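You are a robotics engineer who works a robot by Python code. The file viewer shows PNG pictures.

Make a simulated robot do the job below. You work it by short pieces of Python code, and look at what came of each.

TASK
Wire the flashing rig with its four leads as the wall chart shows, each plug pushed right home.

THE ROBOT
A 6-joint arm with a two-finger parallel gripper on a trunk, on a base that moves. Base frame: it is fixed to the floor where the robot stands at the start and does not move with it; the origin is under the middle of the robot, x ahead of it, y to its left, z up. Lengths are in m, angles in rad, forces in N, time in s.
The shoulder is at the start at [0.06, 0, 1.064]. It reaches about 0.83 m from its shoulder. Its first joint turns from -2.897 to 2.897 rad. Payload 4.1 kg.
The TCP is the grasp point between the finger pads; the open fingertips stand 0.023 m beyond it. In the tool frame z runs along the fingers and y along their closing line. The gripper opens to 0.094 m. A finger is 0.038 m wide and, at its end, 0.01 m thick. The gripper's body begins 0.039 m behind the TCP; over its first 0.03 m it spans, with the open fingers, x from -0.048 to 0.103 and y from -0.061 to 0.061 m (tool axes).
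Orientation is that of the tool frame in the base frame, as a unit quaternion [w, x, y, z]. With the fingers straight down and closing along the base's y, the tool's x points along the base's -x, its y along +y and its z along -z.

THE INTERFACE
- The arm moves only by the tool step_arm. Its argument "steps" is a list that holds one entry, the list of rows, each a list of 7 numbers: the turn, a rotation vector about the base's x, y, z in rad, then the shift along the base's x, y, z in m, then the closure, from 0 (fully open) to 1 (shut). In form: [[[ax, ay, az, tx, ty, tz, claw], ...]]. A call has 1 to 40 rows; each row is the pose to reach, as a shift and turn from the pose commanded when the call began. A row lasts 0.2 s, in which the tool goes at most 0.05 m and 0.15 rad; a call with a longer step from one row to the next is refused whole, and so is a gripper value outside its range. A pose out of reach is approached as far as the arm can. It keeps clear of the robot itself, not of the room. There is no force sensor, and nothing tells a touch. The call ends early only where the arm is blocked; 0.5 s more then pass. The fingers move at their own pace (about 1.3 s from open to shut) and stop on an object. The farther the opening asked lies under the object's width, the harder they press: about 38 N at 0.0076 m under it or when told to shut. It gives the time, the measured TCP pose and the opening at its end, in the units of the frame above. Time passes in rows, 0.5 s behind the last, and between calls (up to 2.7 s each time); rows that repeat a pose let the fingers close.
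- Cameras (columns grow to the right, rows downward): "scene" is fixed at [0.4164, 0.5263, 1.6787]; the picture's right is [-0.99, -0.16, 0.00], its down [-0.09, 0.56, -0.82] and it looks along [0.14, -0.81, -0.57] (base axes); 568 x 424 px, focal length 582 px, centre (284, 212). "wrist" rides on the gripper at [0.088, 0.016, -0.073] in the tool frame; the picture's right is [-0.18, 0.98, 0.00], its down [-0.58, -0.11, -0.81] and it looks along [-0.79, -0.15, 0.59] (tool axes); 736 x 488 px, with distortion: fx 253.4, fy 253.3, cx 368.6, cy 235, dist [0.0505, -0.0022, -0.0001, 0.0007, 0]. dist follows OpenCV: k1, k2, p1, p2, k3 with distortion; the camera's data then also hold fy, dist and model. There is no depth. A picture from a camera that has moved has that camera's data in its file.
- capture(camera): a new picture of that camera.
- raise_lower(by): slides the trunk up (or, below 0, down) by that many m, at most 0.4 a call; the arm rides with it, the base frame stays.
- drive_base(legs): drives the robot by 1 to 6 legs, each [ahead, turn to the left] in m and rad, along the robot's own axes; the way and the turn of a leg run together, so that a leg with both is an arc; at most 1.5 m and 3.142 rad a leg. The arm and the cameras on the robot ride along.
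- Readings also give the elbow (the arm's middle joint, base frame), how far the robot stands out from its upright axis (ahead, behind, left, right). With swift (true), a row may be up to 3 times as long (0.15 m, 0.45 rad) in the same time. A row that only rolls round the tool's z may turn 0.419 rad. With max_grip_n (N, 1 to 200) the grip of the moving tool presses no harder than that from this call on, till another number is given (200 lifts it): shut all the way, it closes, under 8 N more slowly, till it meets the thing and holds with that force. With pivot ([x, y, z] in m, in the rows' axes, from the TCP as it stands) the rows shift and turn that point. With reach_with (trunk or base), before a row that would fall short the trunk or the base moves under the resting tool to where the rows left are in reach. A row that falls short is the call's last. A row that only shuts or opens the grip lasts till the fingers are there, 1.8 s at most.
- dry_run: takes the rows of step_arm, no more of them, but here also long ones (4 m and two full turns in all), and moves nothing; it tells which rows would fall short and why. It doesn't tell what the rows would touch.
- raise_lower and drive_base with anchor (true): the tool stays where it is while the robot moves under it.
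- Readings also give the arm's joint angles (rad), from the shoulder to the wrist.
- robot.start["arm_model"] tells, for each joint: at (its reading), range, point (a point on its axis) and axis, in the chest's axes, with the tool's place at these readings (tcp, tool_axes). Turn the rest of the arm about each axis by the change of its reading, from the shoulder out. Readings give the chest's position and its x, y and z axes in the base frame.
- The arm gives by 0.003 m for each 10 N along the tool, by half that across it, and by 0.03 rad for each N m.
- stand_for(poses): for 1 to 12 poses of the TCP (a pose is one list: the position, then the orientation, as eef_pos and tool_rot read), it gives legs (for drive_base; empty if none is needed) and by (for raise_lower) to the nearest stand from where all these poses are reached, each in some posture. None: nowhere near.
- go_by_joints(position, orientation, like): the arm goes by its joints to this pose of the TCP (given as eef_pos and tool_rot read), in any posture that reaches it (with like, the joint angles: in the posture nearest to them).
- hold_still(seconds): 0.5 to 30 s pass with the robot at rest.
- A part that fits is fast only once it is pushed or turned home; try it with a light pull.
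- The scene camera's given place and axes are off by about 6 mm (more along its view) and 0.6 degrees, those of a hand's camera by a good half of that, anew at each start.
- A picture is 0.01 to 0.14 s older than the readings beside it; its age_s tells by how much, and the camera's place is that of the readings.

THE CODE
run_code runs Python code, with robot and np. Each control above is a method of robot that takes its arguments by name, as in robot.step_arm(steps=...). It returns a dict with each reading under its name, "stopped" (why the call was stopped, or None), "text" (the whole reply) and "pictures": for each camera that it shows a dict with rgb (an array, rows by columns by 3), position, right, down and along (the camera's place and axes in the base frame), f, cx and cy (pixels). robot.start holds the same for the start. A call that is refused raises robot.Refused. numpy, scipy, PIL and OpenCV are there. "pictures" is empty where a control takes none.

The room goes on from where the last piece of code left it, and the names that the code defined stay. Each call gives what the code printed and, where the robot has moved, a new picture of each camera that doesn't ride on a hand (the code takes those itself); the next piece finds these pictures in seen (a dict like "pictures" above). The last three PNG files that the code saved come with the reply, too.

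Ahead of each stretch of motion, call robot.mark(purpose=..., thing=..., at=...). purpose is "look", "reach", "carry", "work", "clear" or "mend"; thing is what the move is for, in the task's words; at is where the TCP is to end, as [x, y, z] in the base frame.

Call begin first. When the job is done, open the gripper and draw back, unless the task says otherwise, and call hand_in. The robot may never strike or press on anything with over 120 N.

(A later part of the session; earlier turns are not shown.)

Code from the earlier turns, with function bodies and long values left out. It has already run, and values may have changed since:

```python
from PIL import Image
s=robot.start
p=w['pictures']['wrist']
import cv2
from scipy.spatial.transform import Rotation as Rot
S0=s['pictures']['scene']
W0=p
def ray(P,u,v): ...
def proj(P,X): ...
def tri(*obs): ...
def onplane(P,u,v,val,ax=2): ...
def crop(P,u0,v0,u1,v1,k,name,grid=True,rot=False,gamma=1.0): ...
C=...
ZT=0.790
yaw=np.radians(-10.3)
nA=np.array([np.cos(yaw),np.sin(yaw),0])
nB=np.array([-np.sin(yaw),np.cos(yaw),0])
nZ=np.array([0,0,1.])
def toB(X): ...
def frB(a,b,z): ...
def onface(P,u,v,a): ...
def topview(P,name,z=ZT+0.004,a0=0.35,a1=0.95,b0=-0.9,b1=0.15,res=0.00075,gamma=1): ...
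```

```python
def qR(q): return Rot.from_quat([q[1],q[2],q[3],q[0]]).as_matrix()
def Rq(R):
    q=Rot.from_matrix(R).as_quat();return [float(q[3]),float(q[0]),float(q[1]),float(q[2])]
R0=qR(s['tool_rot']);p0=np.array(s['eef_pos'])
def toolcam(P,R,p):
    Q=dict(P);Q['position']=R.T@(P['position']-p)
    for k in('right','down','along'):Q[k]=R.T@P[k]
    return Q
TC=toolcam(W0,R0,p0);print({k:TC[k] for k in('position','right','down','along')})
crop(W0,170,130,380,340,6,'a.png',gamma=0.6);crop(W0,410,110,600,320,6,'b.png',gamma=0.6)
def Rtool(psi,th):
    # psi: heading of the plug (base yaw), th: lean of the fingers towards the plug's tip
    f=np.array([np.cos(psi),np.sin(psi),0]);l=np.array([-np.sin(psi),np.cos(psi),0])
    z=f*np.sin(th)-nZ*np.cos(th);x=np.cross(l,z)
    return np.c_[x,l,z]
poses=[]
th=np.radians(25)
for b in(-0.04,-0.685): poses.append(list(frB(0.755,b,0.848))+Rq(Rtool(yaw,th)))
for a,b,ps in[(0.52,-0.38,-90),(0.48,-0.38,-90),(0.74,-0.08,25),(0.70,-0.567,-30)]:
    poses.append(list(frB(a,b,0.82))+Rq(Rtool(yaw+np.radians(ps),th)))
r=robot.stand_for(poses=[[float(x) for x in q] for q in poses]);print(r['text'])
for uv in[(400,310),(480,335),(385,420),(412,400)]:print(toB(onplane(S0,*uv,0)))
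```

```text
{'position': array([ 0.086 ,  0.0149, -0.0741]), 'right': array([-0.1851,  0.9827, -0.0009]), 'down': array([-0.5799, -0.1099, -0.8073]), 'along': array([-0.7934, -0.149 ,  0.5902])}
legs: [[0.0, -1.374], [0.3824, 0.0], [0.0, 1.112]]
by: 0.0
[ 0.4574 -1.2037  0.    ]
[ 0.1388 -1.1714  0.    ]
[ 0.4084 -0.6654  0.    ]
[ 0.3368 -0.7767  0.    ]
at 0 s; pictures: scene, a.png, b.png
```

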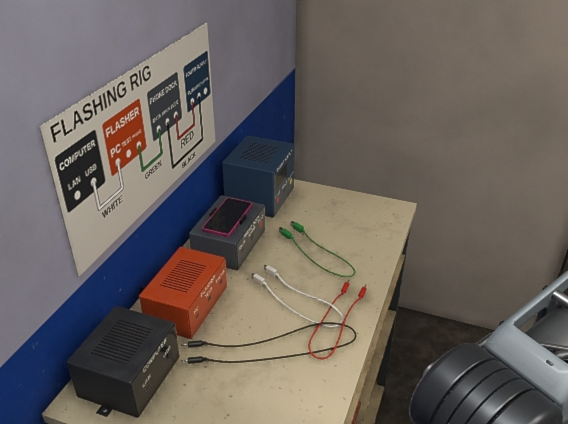

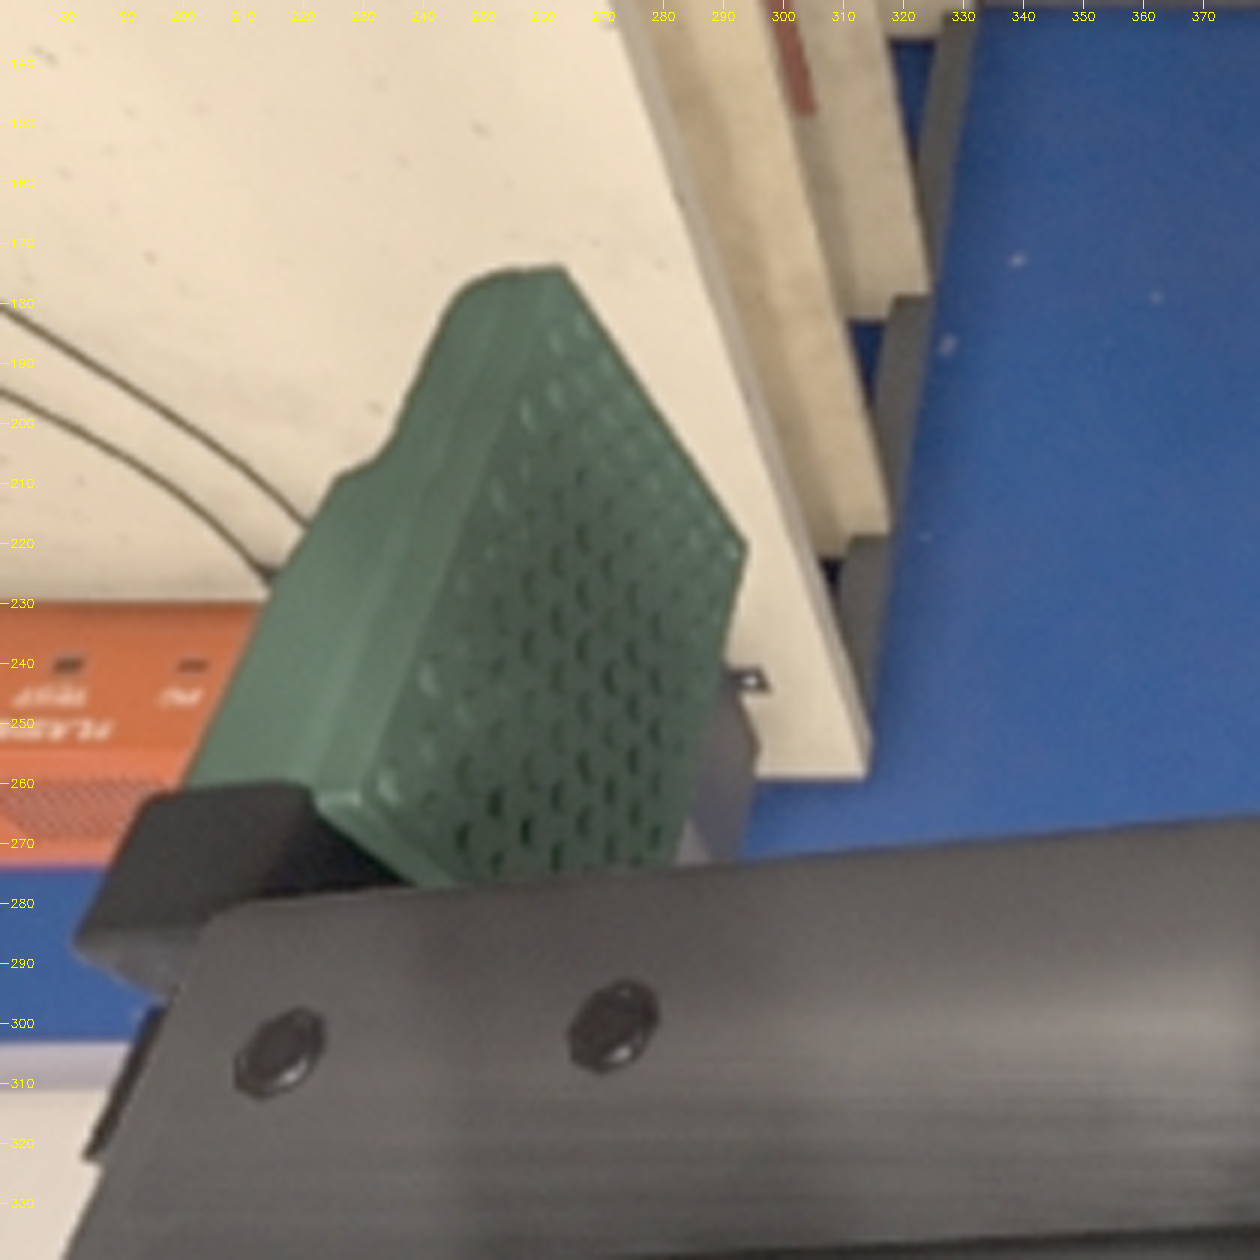

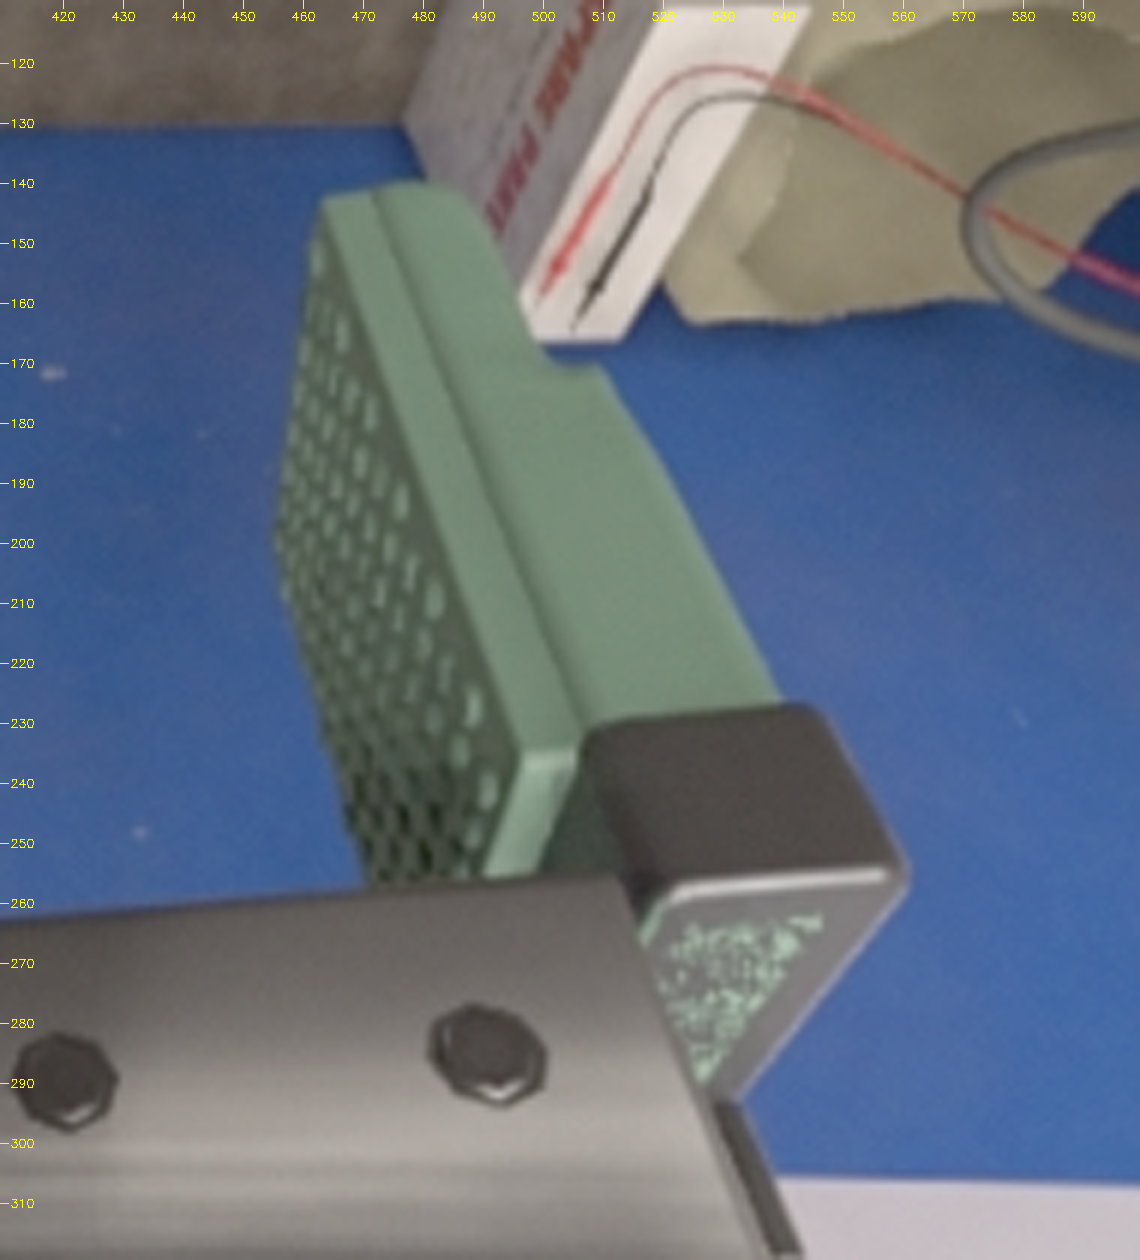

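```python
LOG=[]
def keep(r,tag):
    P=r['pictures'].get('wrist') if r.get('pictures') else None
    if P is None: P=robot.capture(camera='wrist')['pictures']['wrist']
    e=dict(tag=tag,P=P,r={k:v for k,v in r.items() if k not in('pictures','text')},S=(r.get('pictures') or {}).get('scene'))
    LOG.append(e);return e
keep(s,'start')
robot.mark(purpose='reach',thing='the leads on the bench',at=[float(x) for x in frB(0.423,-0.086,1.171)])
r=robot.drive_base(legs=[[0,-1.7506],[0.28,0],[0.11,1.5708],[0.03,0]])
print(r['text'])
e=keep(r,'drove');Image.fromarray(e['P']['rgb']).resize((1472,976),Image.LANCZOS).save('a.png')
print(toB(r['eef_pos']),toB(r['chest position']))
```

```text
time_s: 11.0
eef_pos: [0.4001, -0.1698, 1.1721]
tool_rot: [0.0, 0.095, 0.995, 0.0]
opening: 0.0939
joint angles: [-0.782, -0.005, 0.0, 1.766, 0.0, 1.381, 0.782]
elbow: [0.1175, -0.3601, 1.3788]
trunk travel left (down, up): [-0.494, 0.096]
robot x, y, heading: [0.0344, -0.3664, -0.192]
stands out: [0.377, 0.255, 0.324, 0.268]
chest position: [0.0328, -0.3672, 1.0646]
chest axes: [[0.9821, -0.1883, -0.0001], [0.1883, 0.9821, -0.0001], [0.0001, 0.0001, 1.0]]
[ 0.424  -0.0955  1.1721] [ 0.0979 -0.3554  1.0646]
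at 11 s; pictures: scene, a.png
```

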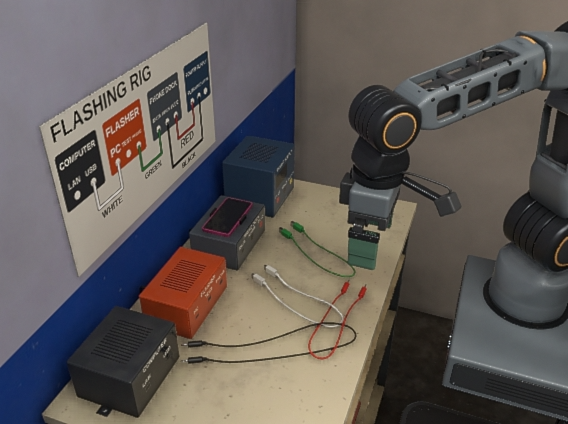

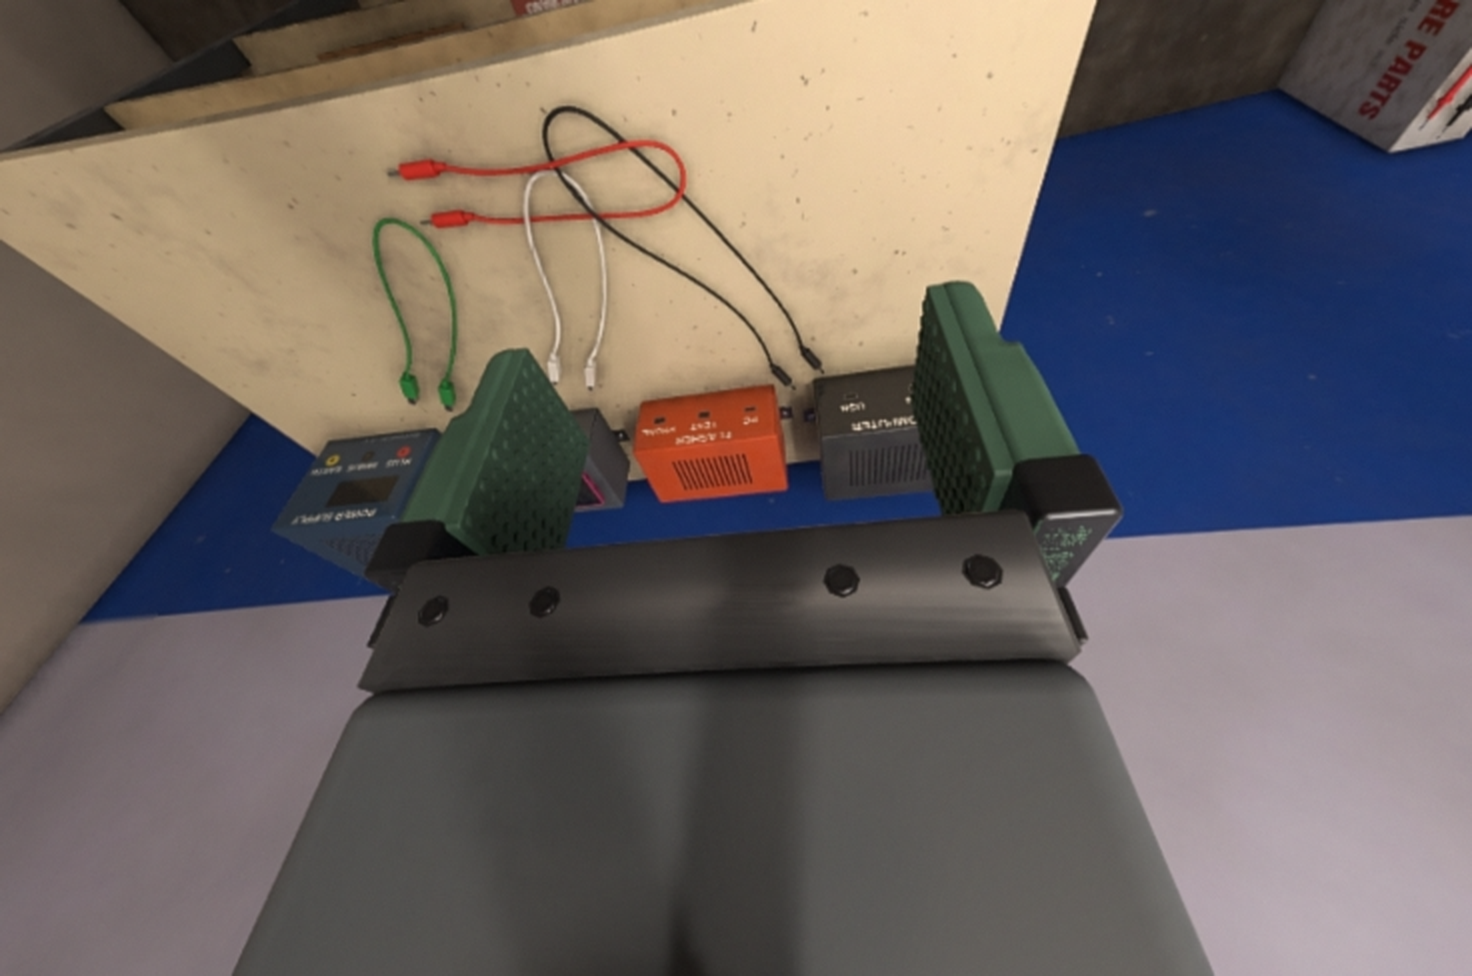

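```python
W1=e['P'];S1=seen['scene']
crop(W1,180,40,360,140,9,'a.png')
crop(S1,320,80,480,285,6,'b.png',gamma=0.7)
crop(W1,130,160,480,270,5,'c.png',gamma=0.7)
R1=qR(r['tool_rot']);p1=np.array(r['eef_pos'])
T=toolcam(W1,R1,p1);print({k:T[k] for k in('position','right','down','along')})
```

```text
{'position': array([ 0.0874,  0.0155, -0.0729]), 'right': array([-0.1815,  0.9834,  0.0002]), 'down': array([-0.5816, -0.1071, -0.8064]), 'along': array([-0.793 , -0.1465,  0.5914])}
at 11 s; pictures: a.png, b.png, c.png
```

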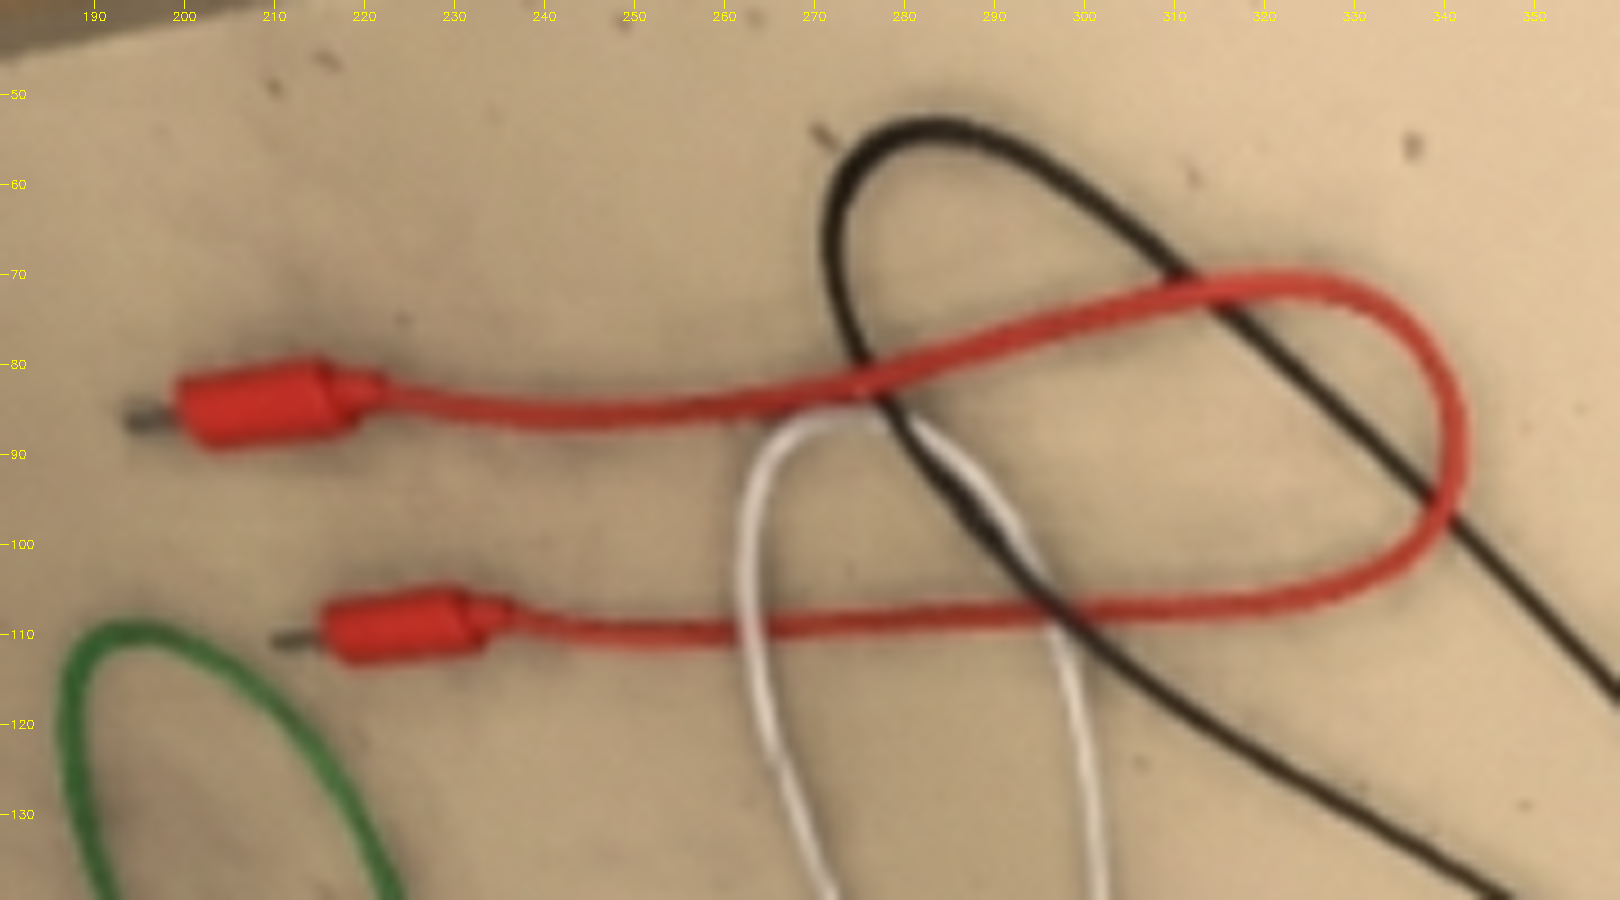

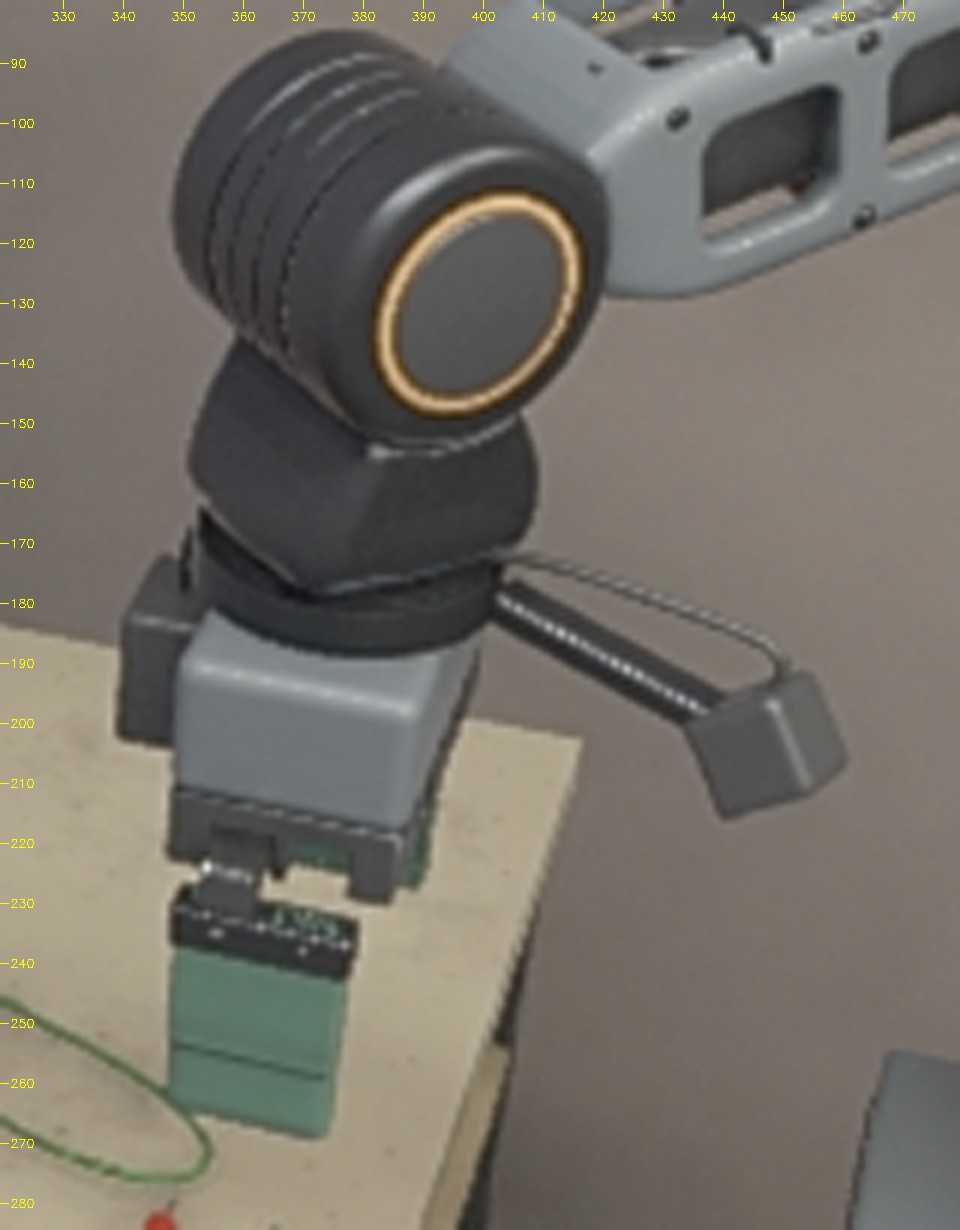

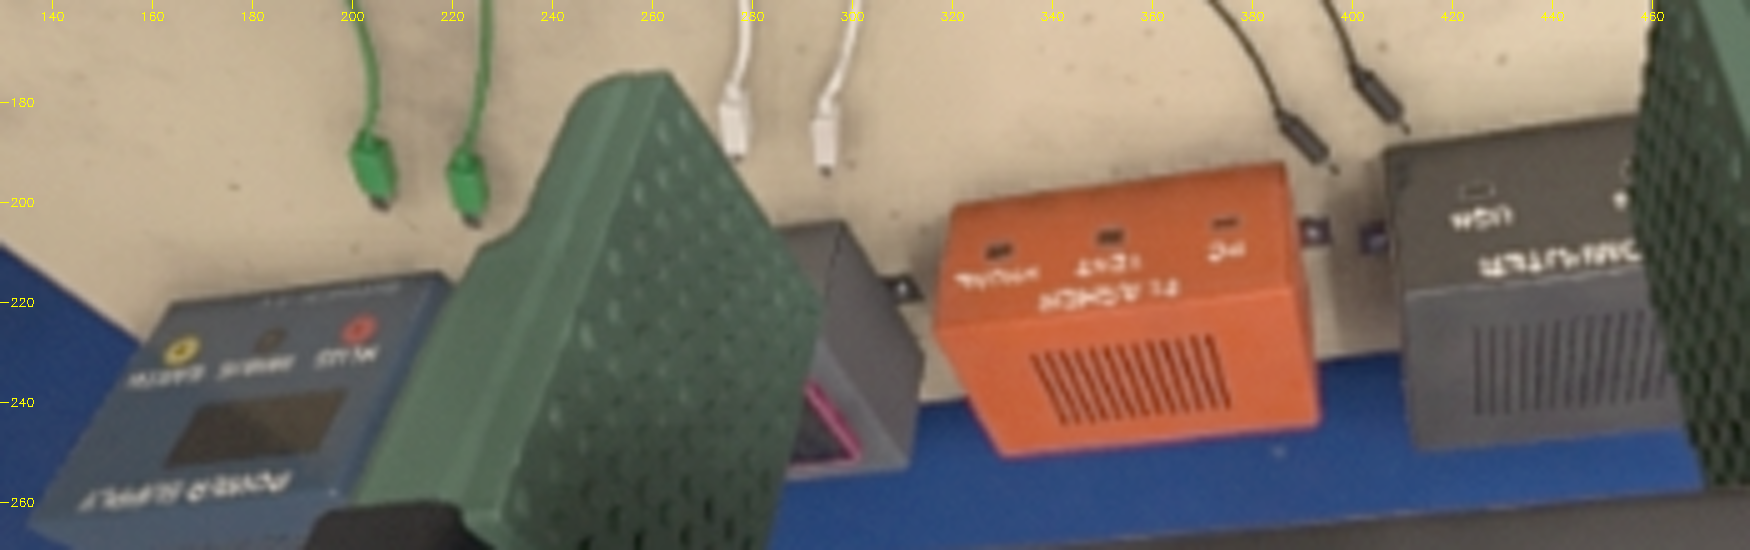

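```python
TS=toolcam(S1,R1,p1)
for k,(u,v,y) in {'tipF':(347.5,264.5,0.057),'tipR':(373.5,268.5,0.057),'railF':(347.5,222,0.061),'railR':(384.5,229.5,0.061),'boxF_low':(339,202.5,0.02),'boxF_low0':(339,202.5,0.035),'boxF_top':(340,183,0.02),'camlow':(440.5,215.5,0.03),'camrear':(460.5,207,0.02)}.items():
    print(k,onplane(TS,u,v,y,1))
for k,(u,v,y) in {'Ltip rear':(263,173.8,-0.047),'Ltip front':(293.8,220.5,-0.047),'Lroot':(230,262.5,-0.047),'Rtip rear':(463,142.3,0.047),'Rtip front':(455,199.5,0.047),'Rroot':(496.5,235,0.047)}.items():
    print(k,onplane(T,u,v,y,1))
AM=s['arm_model']
def fk_chest(q):
    Rm=np.eye(3);t=np.zeros(3)
    for i in range(7):
        ax=np.array(AM['axis'][i]);
        if np.linalg.norm(ax)<.5: continue
        Ri=Rot.from_rotvec(ax/np.linalg.norm(ax)*(q[i]-AM['at'][i])).as_matrix();pt=np.array(AM['point'][i])
        t=t+Rm@(pt-Ri@pt);Rm=Rm@Ri
    return Rm@np.array(AM['tcp'])+t,Rm@np.array(AM['tool_axes']).T
CH=np.array(r['chest position']);CR=np.array(r['chest axes']).T
def fk(q,ch=None):
    p_,R_=fk_chest(q);return (CH if ch is None else ch)+CR@p_,CR@R_
print(fk(r['joint angles']))
from scipy.optimize import least_squares
def ik(p_,R_,q0,ch=None):
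    idx=[0,1,3,4,5,6]
    def f(x):
        q=np.zeros(7);q[idx]=x;a,B=fk(q,ch)
        return np.r_[a-p_,0.2*Rot.from_matrix(B@R_.T).as_rotvec()]
    so=least_squares(f,np.array(q0)[idx]);q=np.zeros(7);q[idx]=so.x
    return q,np.linalg.norm(so.fun)
q0=r['joint angles']
for a,b,z,ps in[(0.745,-0.04,0.85,0),(0.745,-0.685,0.85,0),(0.48,-0.375,0.82,-90),(0.52,-0.375,0.82,-90),(0.735,-0.085,0.82,25),(0.69,-0.56,0.82,-33),(0.52,-0.3,1.3,-60)]:
    print(a,b,ps,ik(frB(a,b,z),Rtool(yaw+np.radians(ps),np.radians(20)),q0))
```

```text
tipF [-0.0224  0.057   0.0216]
tipR [0.0148 0.057  0.018 ]
railF [-0.0261  0.061  -0.0541]
railR [ 0.0241  0.061  -0.0544]
boxF_low [-0.0497  0.02   -0.0545]
boxF_low0 [-0.0459  0.035  -0.0647]
boxF_top [-0.05    0.02   -0.0866]
camlow [ 0.0896  0.03   -0.0725]
camrear [ 0.1119  0.02   -0.0848]
Ltip rear [ 0.0186 -0.047   0.0202]
Ltip front [-0.0154 -0.047   0.0199]
Lroot [ 0.0186 -0.047  -0.027 ]
Rtip rear [0.0067 0.047  0.0367]
Rtip front [-0.0335  0.047   0.0371]
Rroot [ 0.0065  0.047  -0.0187]
(array([ 0.4005, -0.1707,  1.1718]), array([[-0.9821,  0.1882, -0.0004],
       [ 0.1882,  0.9821, -0.0003],
       [ 0.0004, -0.0004, -1.    ]]))
0.745 -0.04 0 (array([-0.5503,  1.1823,  0.    ,  0.8991, -0.2546,  0.774 ,  0.6977]), np.float64(2.8701229343158375e-13))
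0.745 -0.685 0 (array([ 0.5487,  1.215 ,  0.    ,  0.8348,  0.2534,  0.8085, -0.7076]), np.float64(1.671070236795204e-08))
0.48 -0.375 -90 (array([-0.1383,  0.5936,  0.    ,  2.2925, -0.8809,  0.4553,  2.5354]), np.float64(5.561059538623221e-13))
0.52 -0.375 -90 (array([-0.1242,  0.6485,  0.    ,  2.151 , -0.7677,  0.5112,  2.3925]), np.float64(1.7680036436966799e-09))
0.735 -0.085 25 (array([-0.4491,  1.1012,  0.    ,  1.1623, -0.0021,  0.5289,  0.0049]), np.float64(7.399544803602284e-11))
0.69 -0.56 -33 (array([ 0.3316,  0.9199,  0.    ,  1.5394, -0.2335,  0.3507,  0.4409]), np.float64(4.2058645694550085e-10))
0.52 -0.3 -60 (array([-0.3259, -0.0456,  0.    ,  1.4599, -0.3423,  1.6476,  1.3232]), np.float64(3.4201193618581305e-14))
at 11 s; pictures: none, as the robot has not moved
```

```python
from scipy.interpolate import CubicSpline, PchipInterpolator
CMD=dict(p=np.array([0.4003,-0.1703,1.172]),R=Rtool(-0.1897,0),c=0.0)
LOG[-1]['cmd']=dict(CMD)
D=np.radians
def pose(a,b,z,ps,th): return frB(a,b,z),Rtool(yaw+D(ps),D(th))
def claw(op): return float(np.clip(1-op/0.094,0,1))
def path(wps,c=None,v=0.04,w=0.12,nmin=2,ease=True):
    """wps: list of (p,R); smooth rows from the commanded pose through them"""
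    ps=[CMD['p']]+[np.array(x[0]) for x in wps];Rs=[CMD['R']]+[x[1] for x in wps]
    rv=[np.zeros(3)]+[Rot.from_matrix(x@CMD['R'].T).as_rotvec() for x in Rs[1:]]
    Y=np.c_[np.array(rv),np.array(ps)-CMD['p']]
    d=[max(np.linalg.norm(Y[i+1,3:]-Y[i,3:])/v,np.linalg.norm(Y[i+1,:3]-Y[i,:3])/w,1e-3) for i in range(len(Y)-1)]
    t=np.r_[0,np.cumsum(d)];f=PchipInterpolator(t,Y) if len(t)>2 else (lambda x:np.outer(x/t[-1],Y[1]))
    n=max(nmin,int(np.ceil(t[-1]))+(1 if ease else 0))
    while True:
        if ease and n>2:
            sp=np.minimum(np.minimum(np.arange(n)+.6,n-np.arange(n)-.55)/2.0,1)
        else: sp=np.ones(n)
        u=np.cumsum(sp)/sp.sum();Z=f(u*t[-1]);dz=np.diff(np.r_[np.zeros((1,6)),Z],axis=0)
        if np.linalg.norm(dz[:,3:],axis=1).max()<=min(0.049,v*1.15) and np.linalg.norm(dz[:,:3],axis=1).max()<=min(0.147,w*1.15):break
        n+=1
    c1=CMD['c'] if c is None else c
    cs=CMD['c']+(c1-CMD['c'])*np.minimum(1,(np.arange(n)+1)/max(1,n*0.7))
    return np.c_[Z,cs]
def run(rows,tag,**kw):
    rows=np.array(rows);assert len(rows)<=40,len(rows)
    r=robot.step_arm(steps=[[[float(x) for x in row] for row in rows]],**kw)
    CMD['p']=CMD['p']+rows[-1,3:6];CMD['R']=Rot.from_rotvec(rows[-1,:3]).as_matrix()@CMD['R'];CMD['c']=float(rows[-1,6])
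    e=keep(r,tag);e['cmd']=dict(CMD)
    dR=Rot.from_matrix(qR(r['tool_rot'])@CMD['R'].T).as_rotvec()
    print(len(LOG)-1,tag,'rows',len(rows),'t',r['time_s'],'stopped',r['stopped'],'cmd',toB(CMD['p']),'err mm',np.round(1000*toB(np.array(r['eef_pos'])-CMD['p']),1),'rot mrad',np.round(1000*toB(dR),1),'open',r['opening'],'trunk',r['trunk travel left (down, up)'])
    if r['stopped']: print(r['text'])
    return e
def show(e,name='a.png',k=2):
    Image.fromarray(e['P']['rgb'][:330]).resize((736*k,330*k),Image.LANCZOS).save(name)
robot.mark(purpose='reach',thing='red lead',at=[float(x) for x in frB(0.48,-0.375,0.82)])
e=run(path([pose(0.485,-0.235,0.975,-35,8)],c=claw(0.07)),'way1')
show(e);print(list(e['r'].keys()))
```

```text
2 way1 rows 8 t 12.9 stopped None cmd [ 0.485 -0.235  0.975] err mm [-1.  -0.6 -2. ] rot mrad [4.5 3.9 2.5] open 0.07 trunk [-0.494, 0.096]
['stopped', 'time_s', 'eef_pos', 'tool_rot', 'opening', 'joint angles', 'elbow', "joints allow a turn about the tool's z of", 'trunk travel left (down, up)', 'robot x, y, heading', 'stands out', 'chest position', 'chest axes']
at 13 s; pictures: scene, a.png
```

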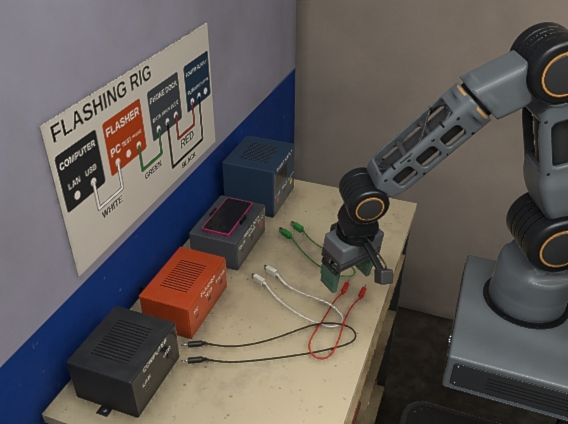

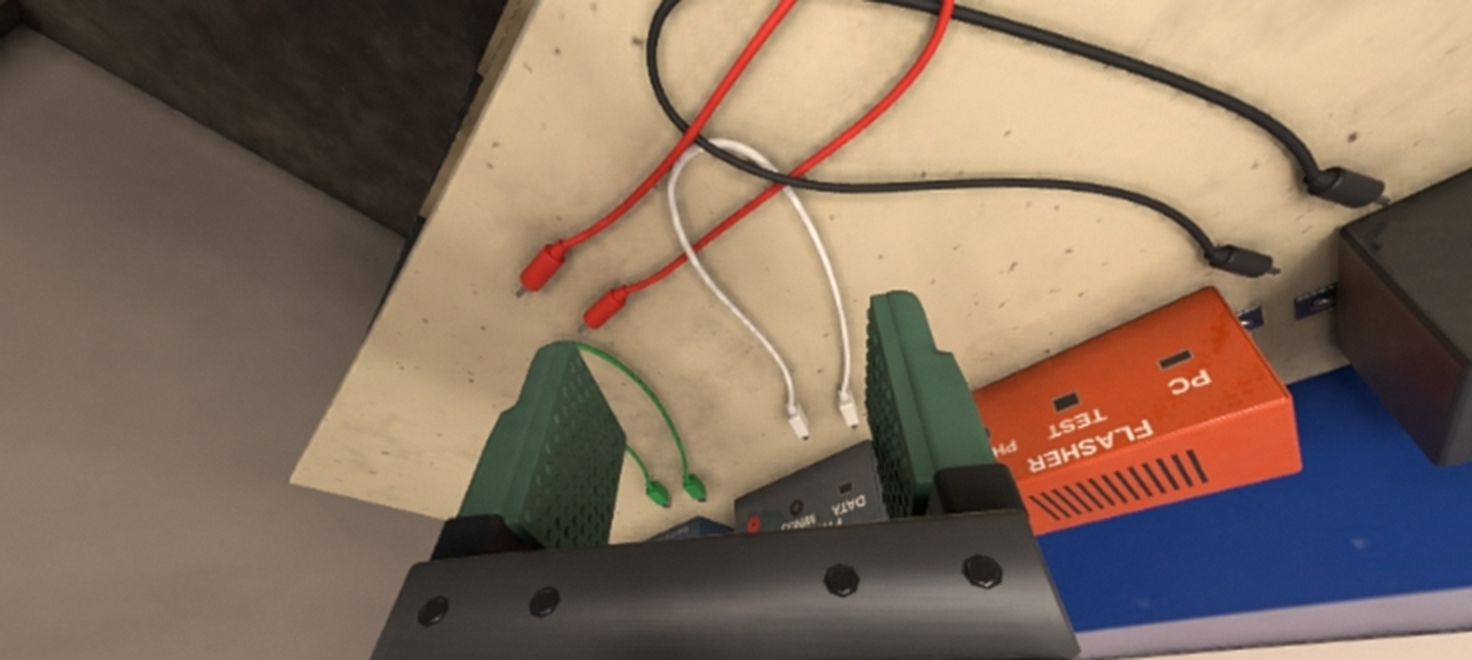

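```python
W2=e['P']
crop(W2,320,40,420,140,12,'a.png')
crop(W2,250,105,330,170,14,'b.png')
crop(W2,490,70,720,230,7,'c.png',gamma=0.7)
print(e['r'])
```

```text
{'stopped': None, 'time_s': 12.9, 'eef_pos': [0.4341, -0.3183, 0.973], 'tool_rot': [0.062, 0.383, 0.921, -0.025], 'opening': 0.07, 'joint angles': [-0.422, 0.133, 0.0, 2.251, -0.18, 0.693, 1.157], 'elbow': [0.1661, -0.3573, 1.3688], "joints allow a turn about the tool's z of": [1.745, -4.189], 'trunk travel left (down, up)': [-0.494, 0.096], 'robot x, y, heading': [0.0343, -0.3664, -0.19], 'stands out': [0.43, 0.255, 0.268, 0.268], 'chest position': [0.0328, -0.3672, 1.0647], 'chest axes': [[0.9822, -0.1877, -0.0002], [0.1877, 0.9822, -0.0002], [0.0002, 0.0001, 1.0]]}
at 13 s; pictures: a.png, b.png, c.png
```

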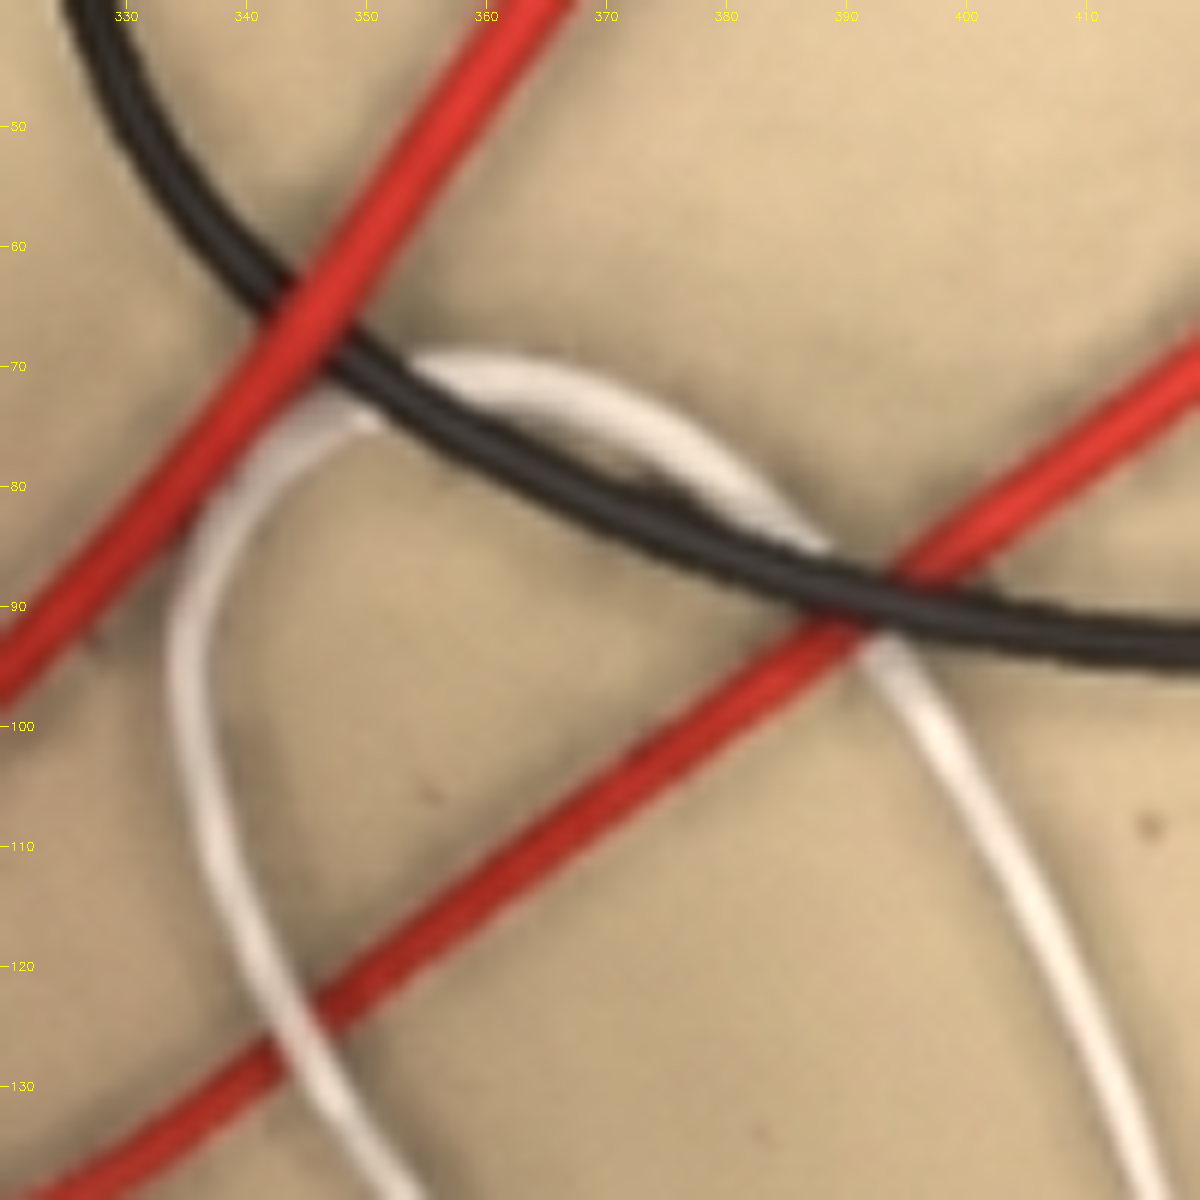

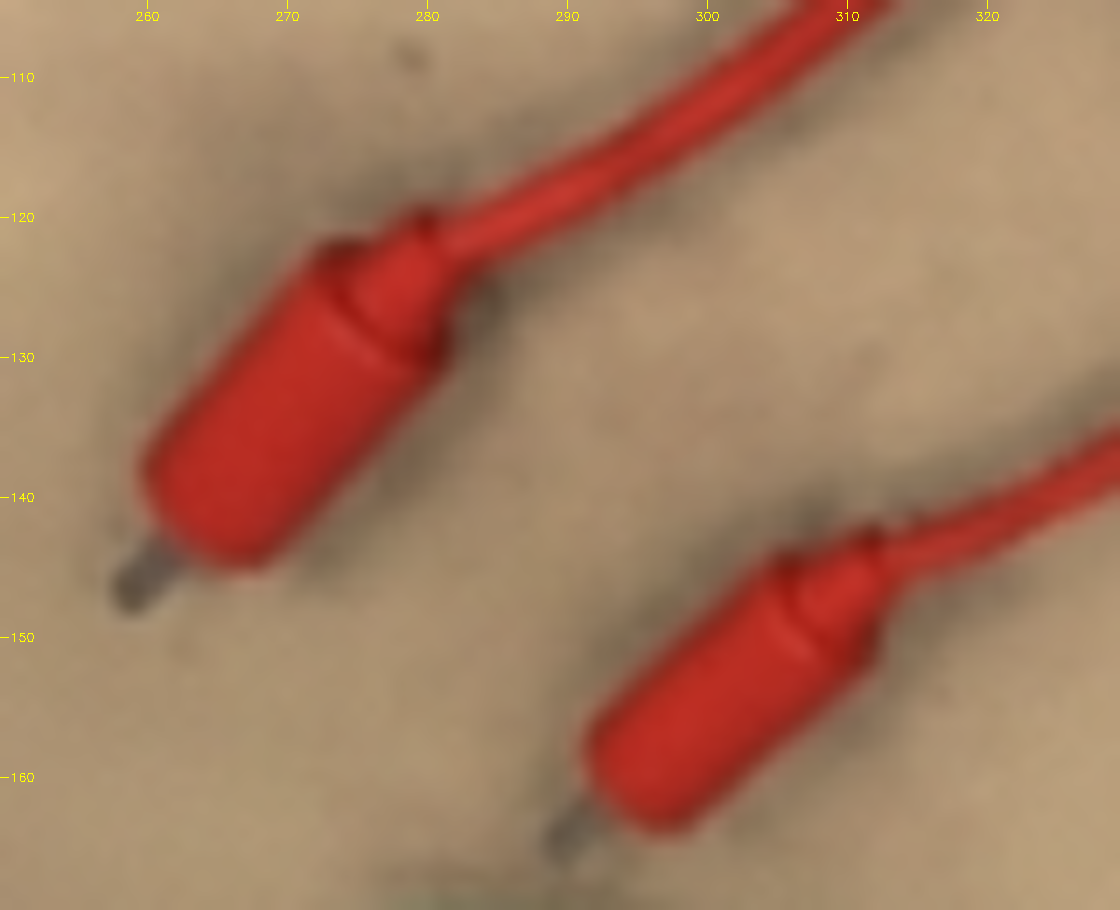

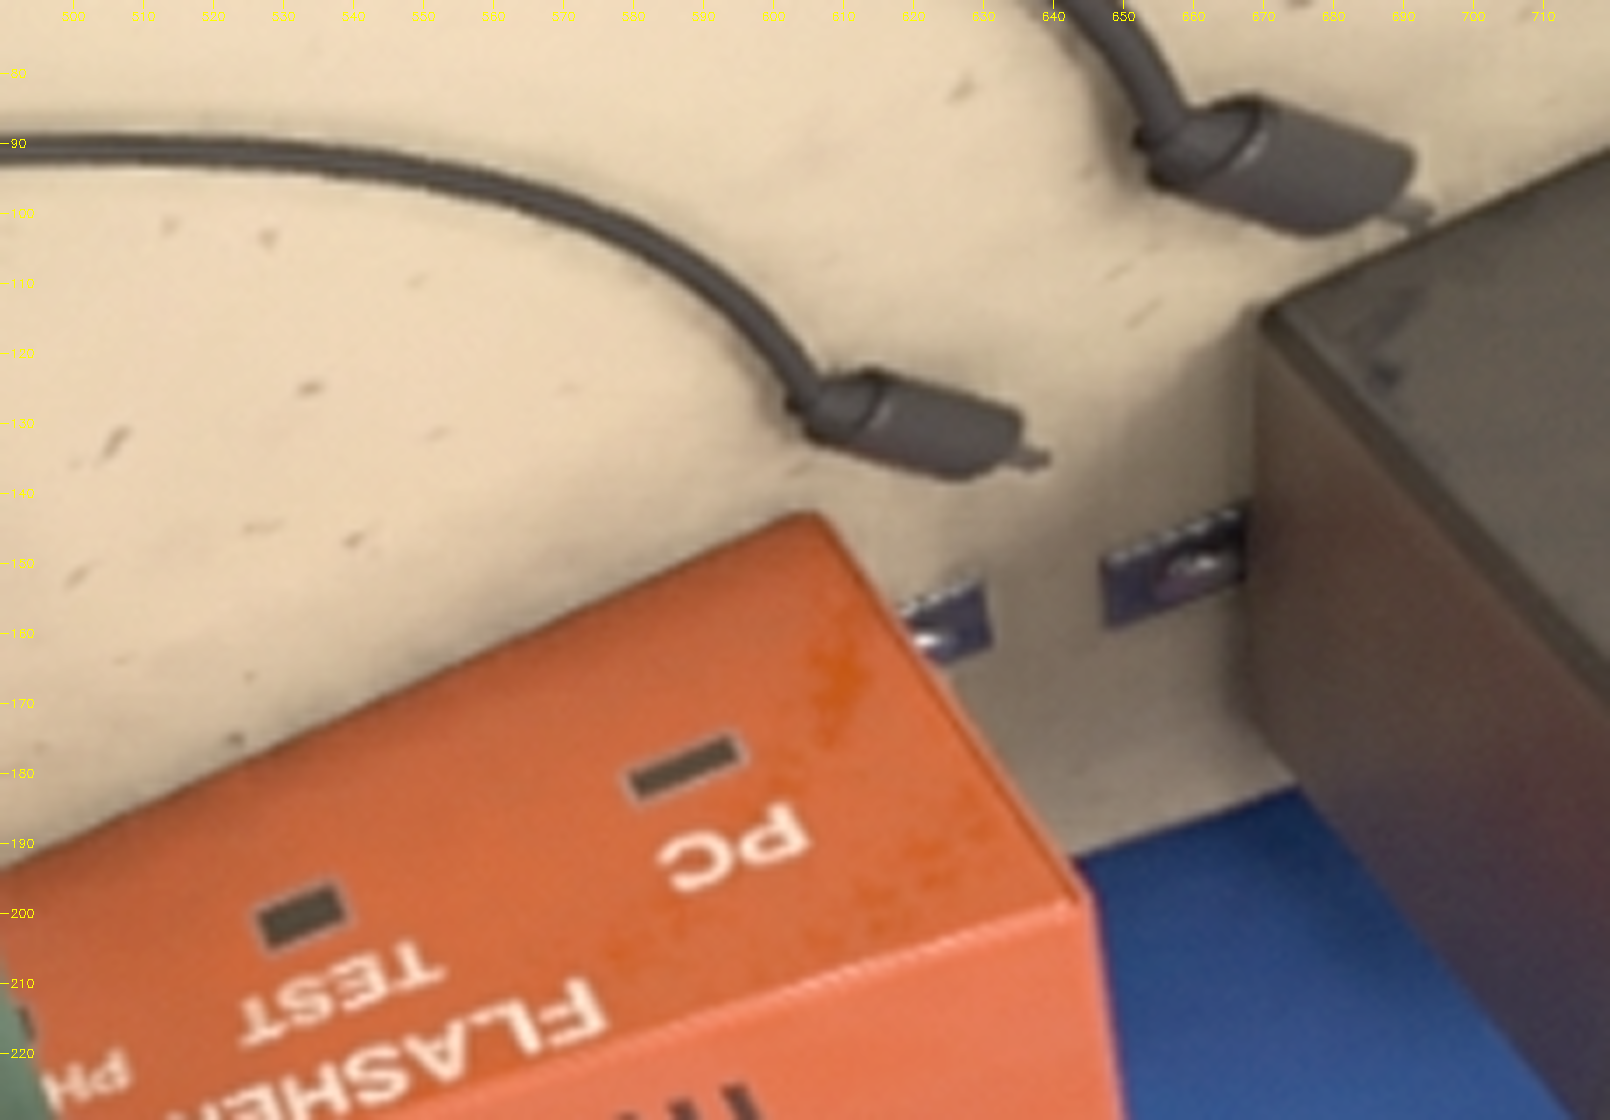

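```python
from scipy import ndimage as ndi
def gray(P): return cv2.cvtColor(P['rgb'],cv2.COLOR_RGB2GRAY).astype(np.float32)
def specks(P,thr=0.035):
    g=gray(P);rgb=P['rgb'].astype(np.float32)
    bg=cv2.medianBlur(g.astype(np.uint8),11).astype(np.float32)
    d=cv2.GaussianBlur((bg-g)/np.maximum(bg,1),(0,0),0.8)
    tab=(rgb[...,0]>rgb[...,2]*1.12)&(rgb[...,1]>rgb[...,0]*0.75)&(rgb[...,1]<rgb[...,0]*1.0)&(bg>95)&(g>0.5*bg)
    ok=ndi.binary_erosion(tab,np.ones((9,9)))
    mx=(d==ndi.maximum_filter(d,7))&(d>thr)&ok
    out=[]
    for v,u in zip(*np.nonzero(mx)):
        if u<6 or v<6 or u>g.shape[1]-7 or v>g.shape[0]-7: continue
        pa=d[v-5:v+6,u-5:u+6];m=pa>0.45*d[v,u];lab,_=ndi.label(m);m=lab==lab[5,5]
        if m[0].any() or m[-1].any() or m[:,0].any() or m[:,-1].any(): continue
        wgt=(pa-0.45*d[v,u])*m;yy,xx=np.mgrid[-5:6,-5:6]
        out.append((u+(wgt*xx).sum()/wgt.sum(),v+(wgt*yy).sum()/wgt.sum(),d[v,u]))
    return np.array(out).reshape(-1,3)
img=np.full((700,1400,3),255,np.uint8)
cols=[(255,0,0),(0,160,0),(0,0,255),(0,0,0)]
for i,P in enumerate([L['P'] for L in LOG]+[S0]):
    sp=specks(P);n=0
    for u,v,_ in sp:
        a,b,z=toB(onplane(P,u,v,ZT))
        if 0.44<a<0.775 and -0.79<b<0.11:
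            cv2.circle(img,(int((0.12-b)*1500),int((0.85-a)*1500)),3,cols[i],-1);n+=1
    print(i,len(sp),n)
Image.fromarray(img).save('a.png')
crop(W2,255,160,325,235,12,'b.png',gamma=0.7);crop(W2,420,135,490,215,12,'c.png',gamma=0.7)
```

```text
0 33 16
1 75 65
2 60 56
3 47 44
at 13 s; pictures: a.png, b.png, c.png
```

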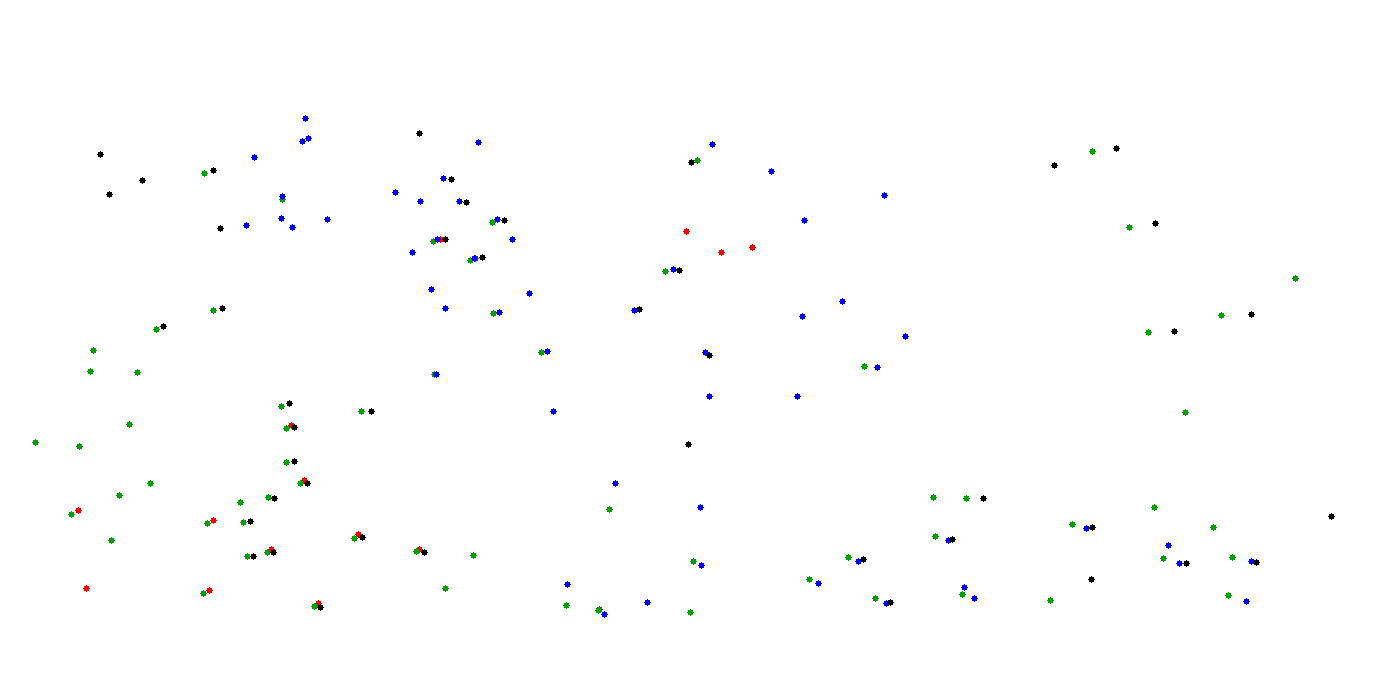

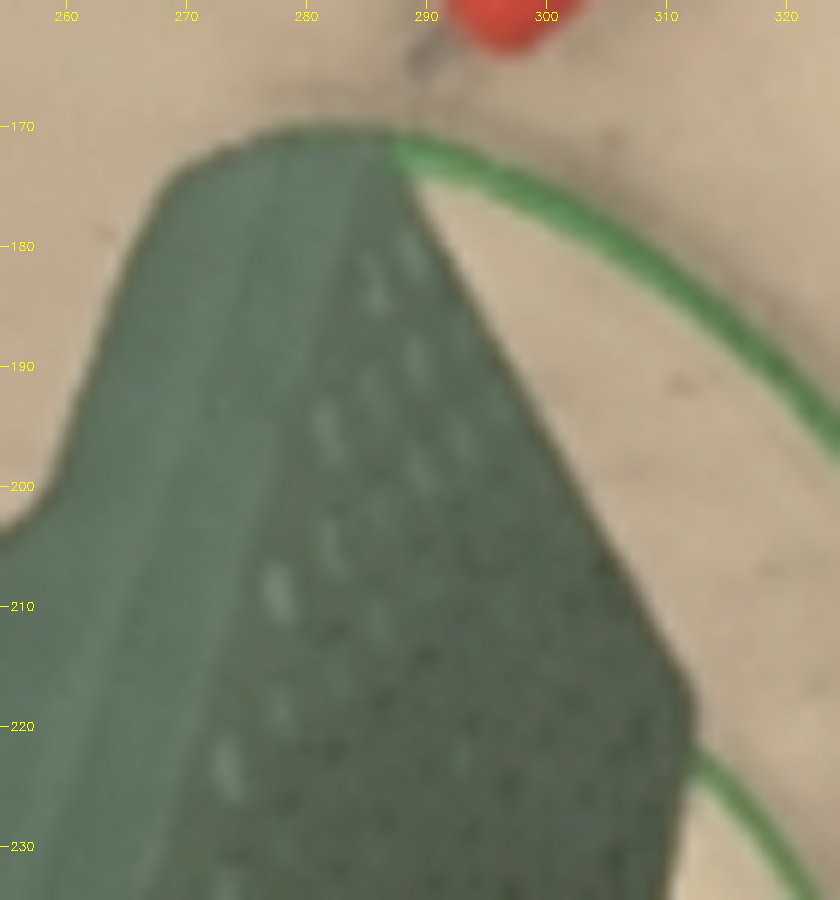

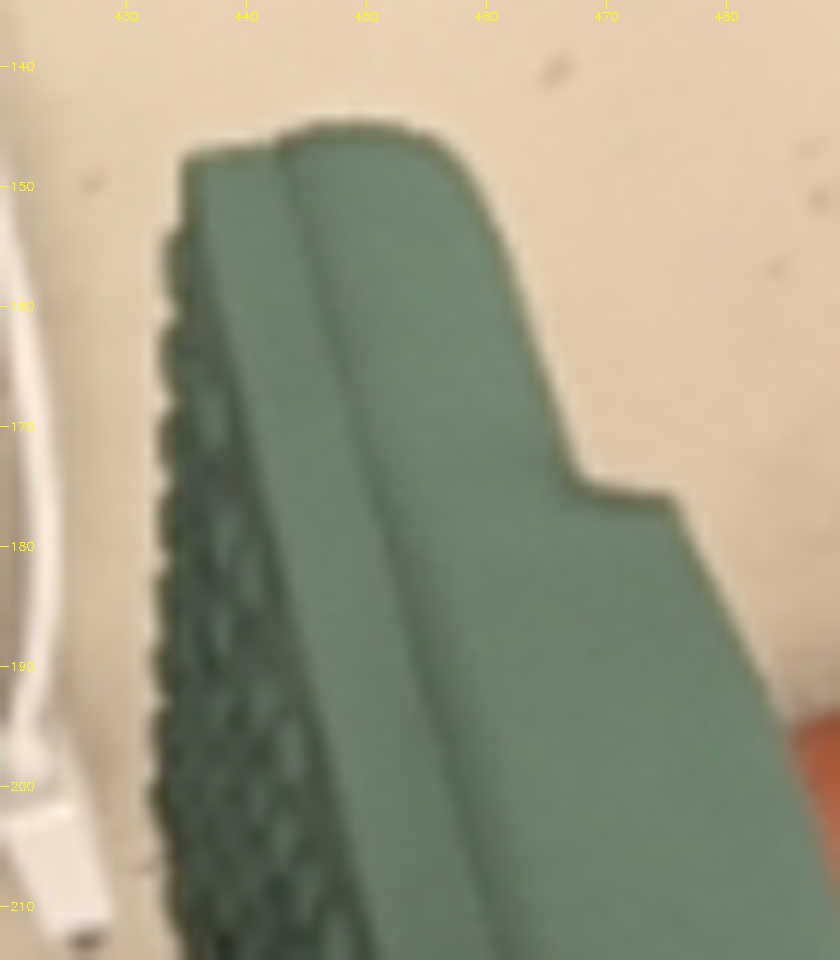

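```python
e=run(path([pose(0.48,-0.355,0.865,-90,20)],c=claw(0.032)),'pre r2')
show(e)
```

```text
3 pre r2 rows 10 t 15.3 stopped None cmd [ 0.48  -0.355  0.865] err mm [ 0.6 -0.7  0. ] rot mrad [ 1.8  4.3 -0.7] open 0.0323 trunk [-0.494, 0.096]
at 15 s; pictures: scene, a.png
```

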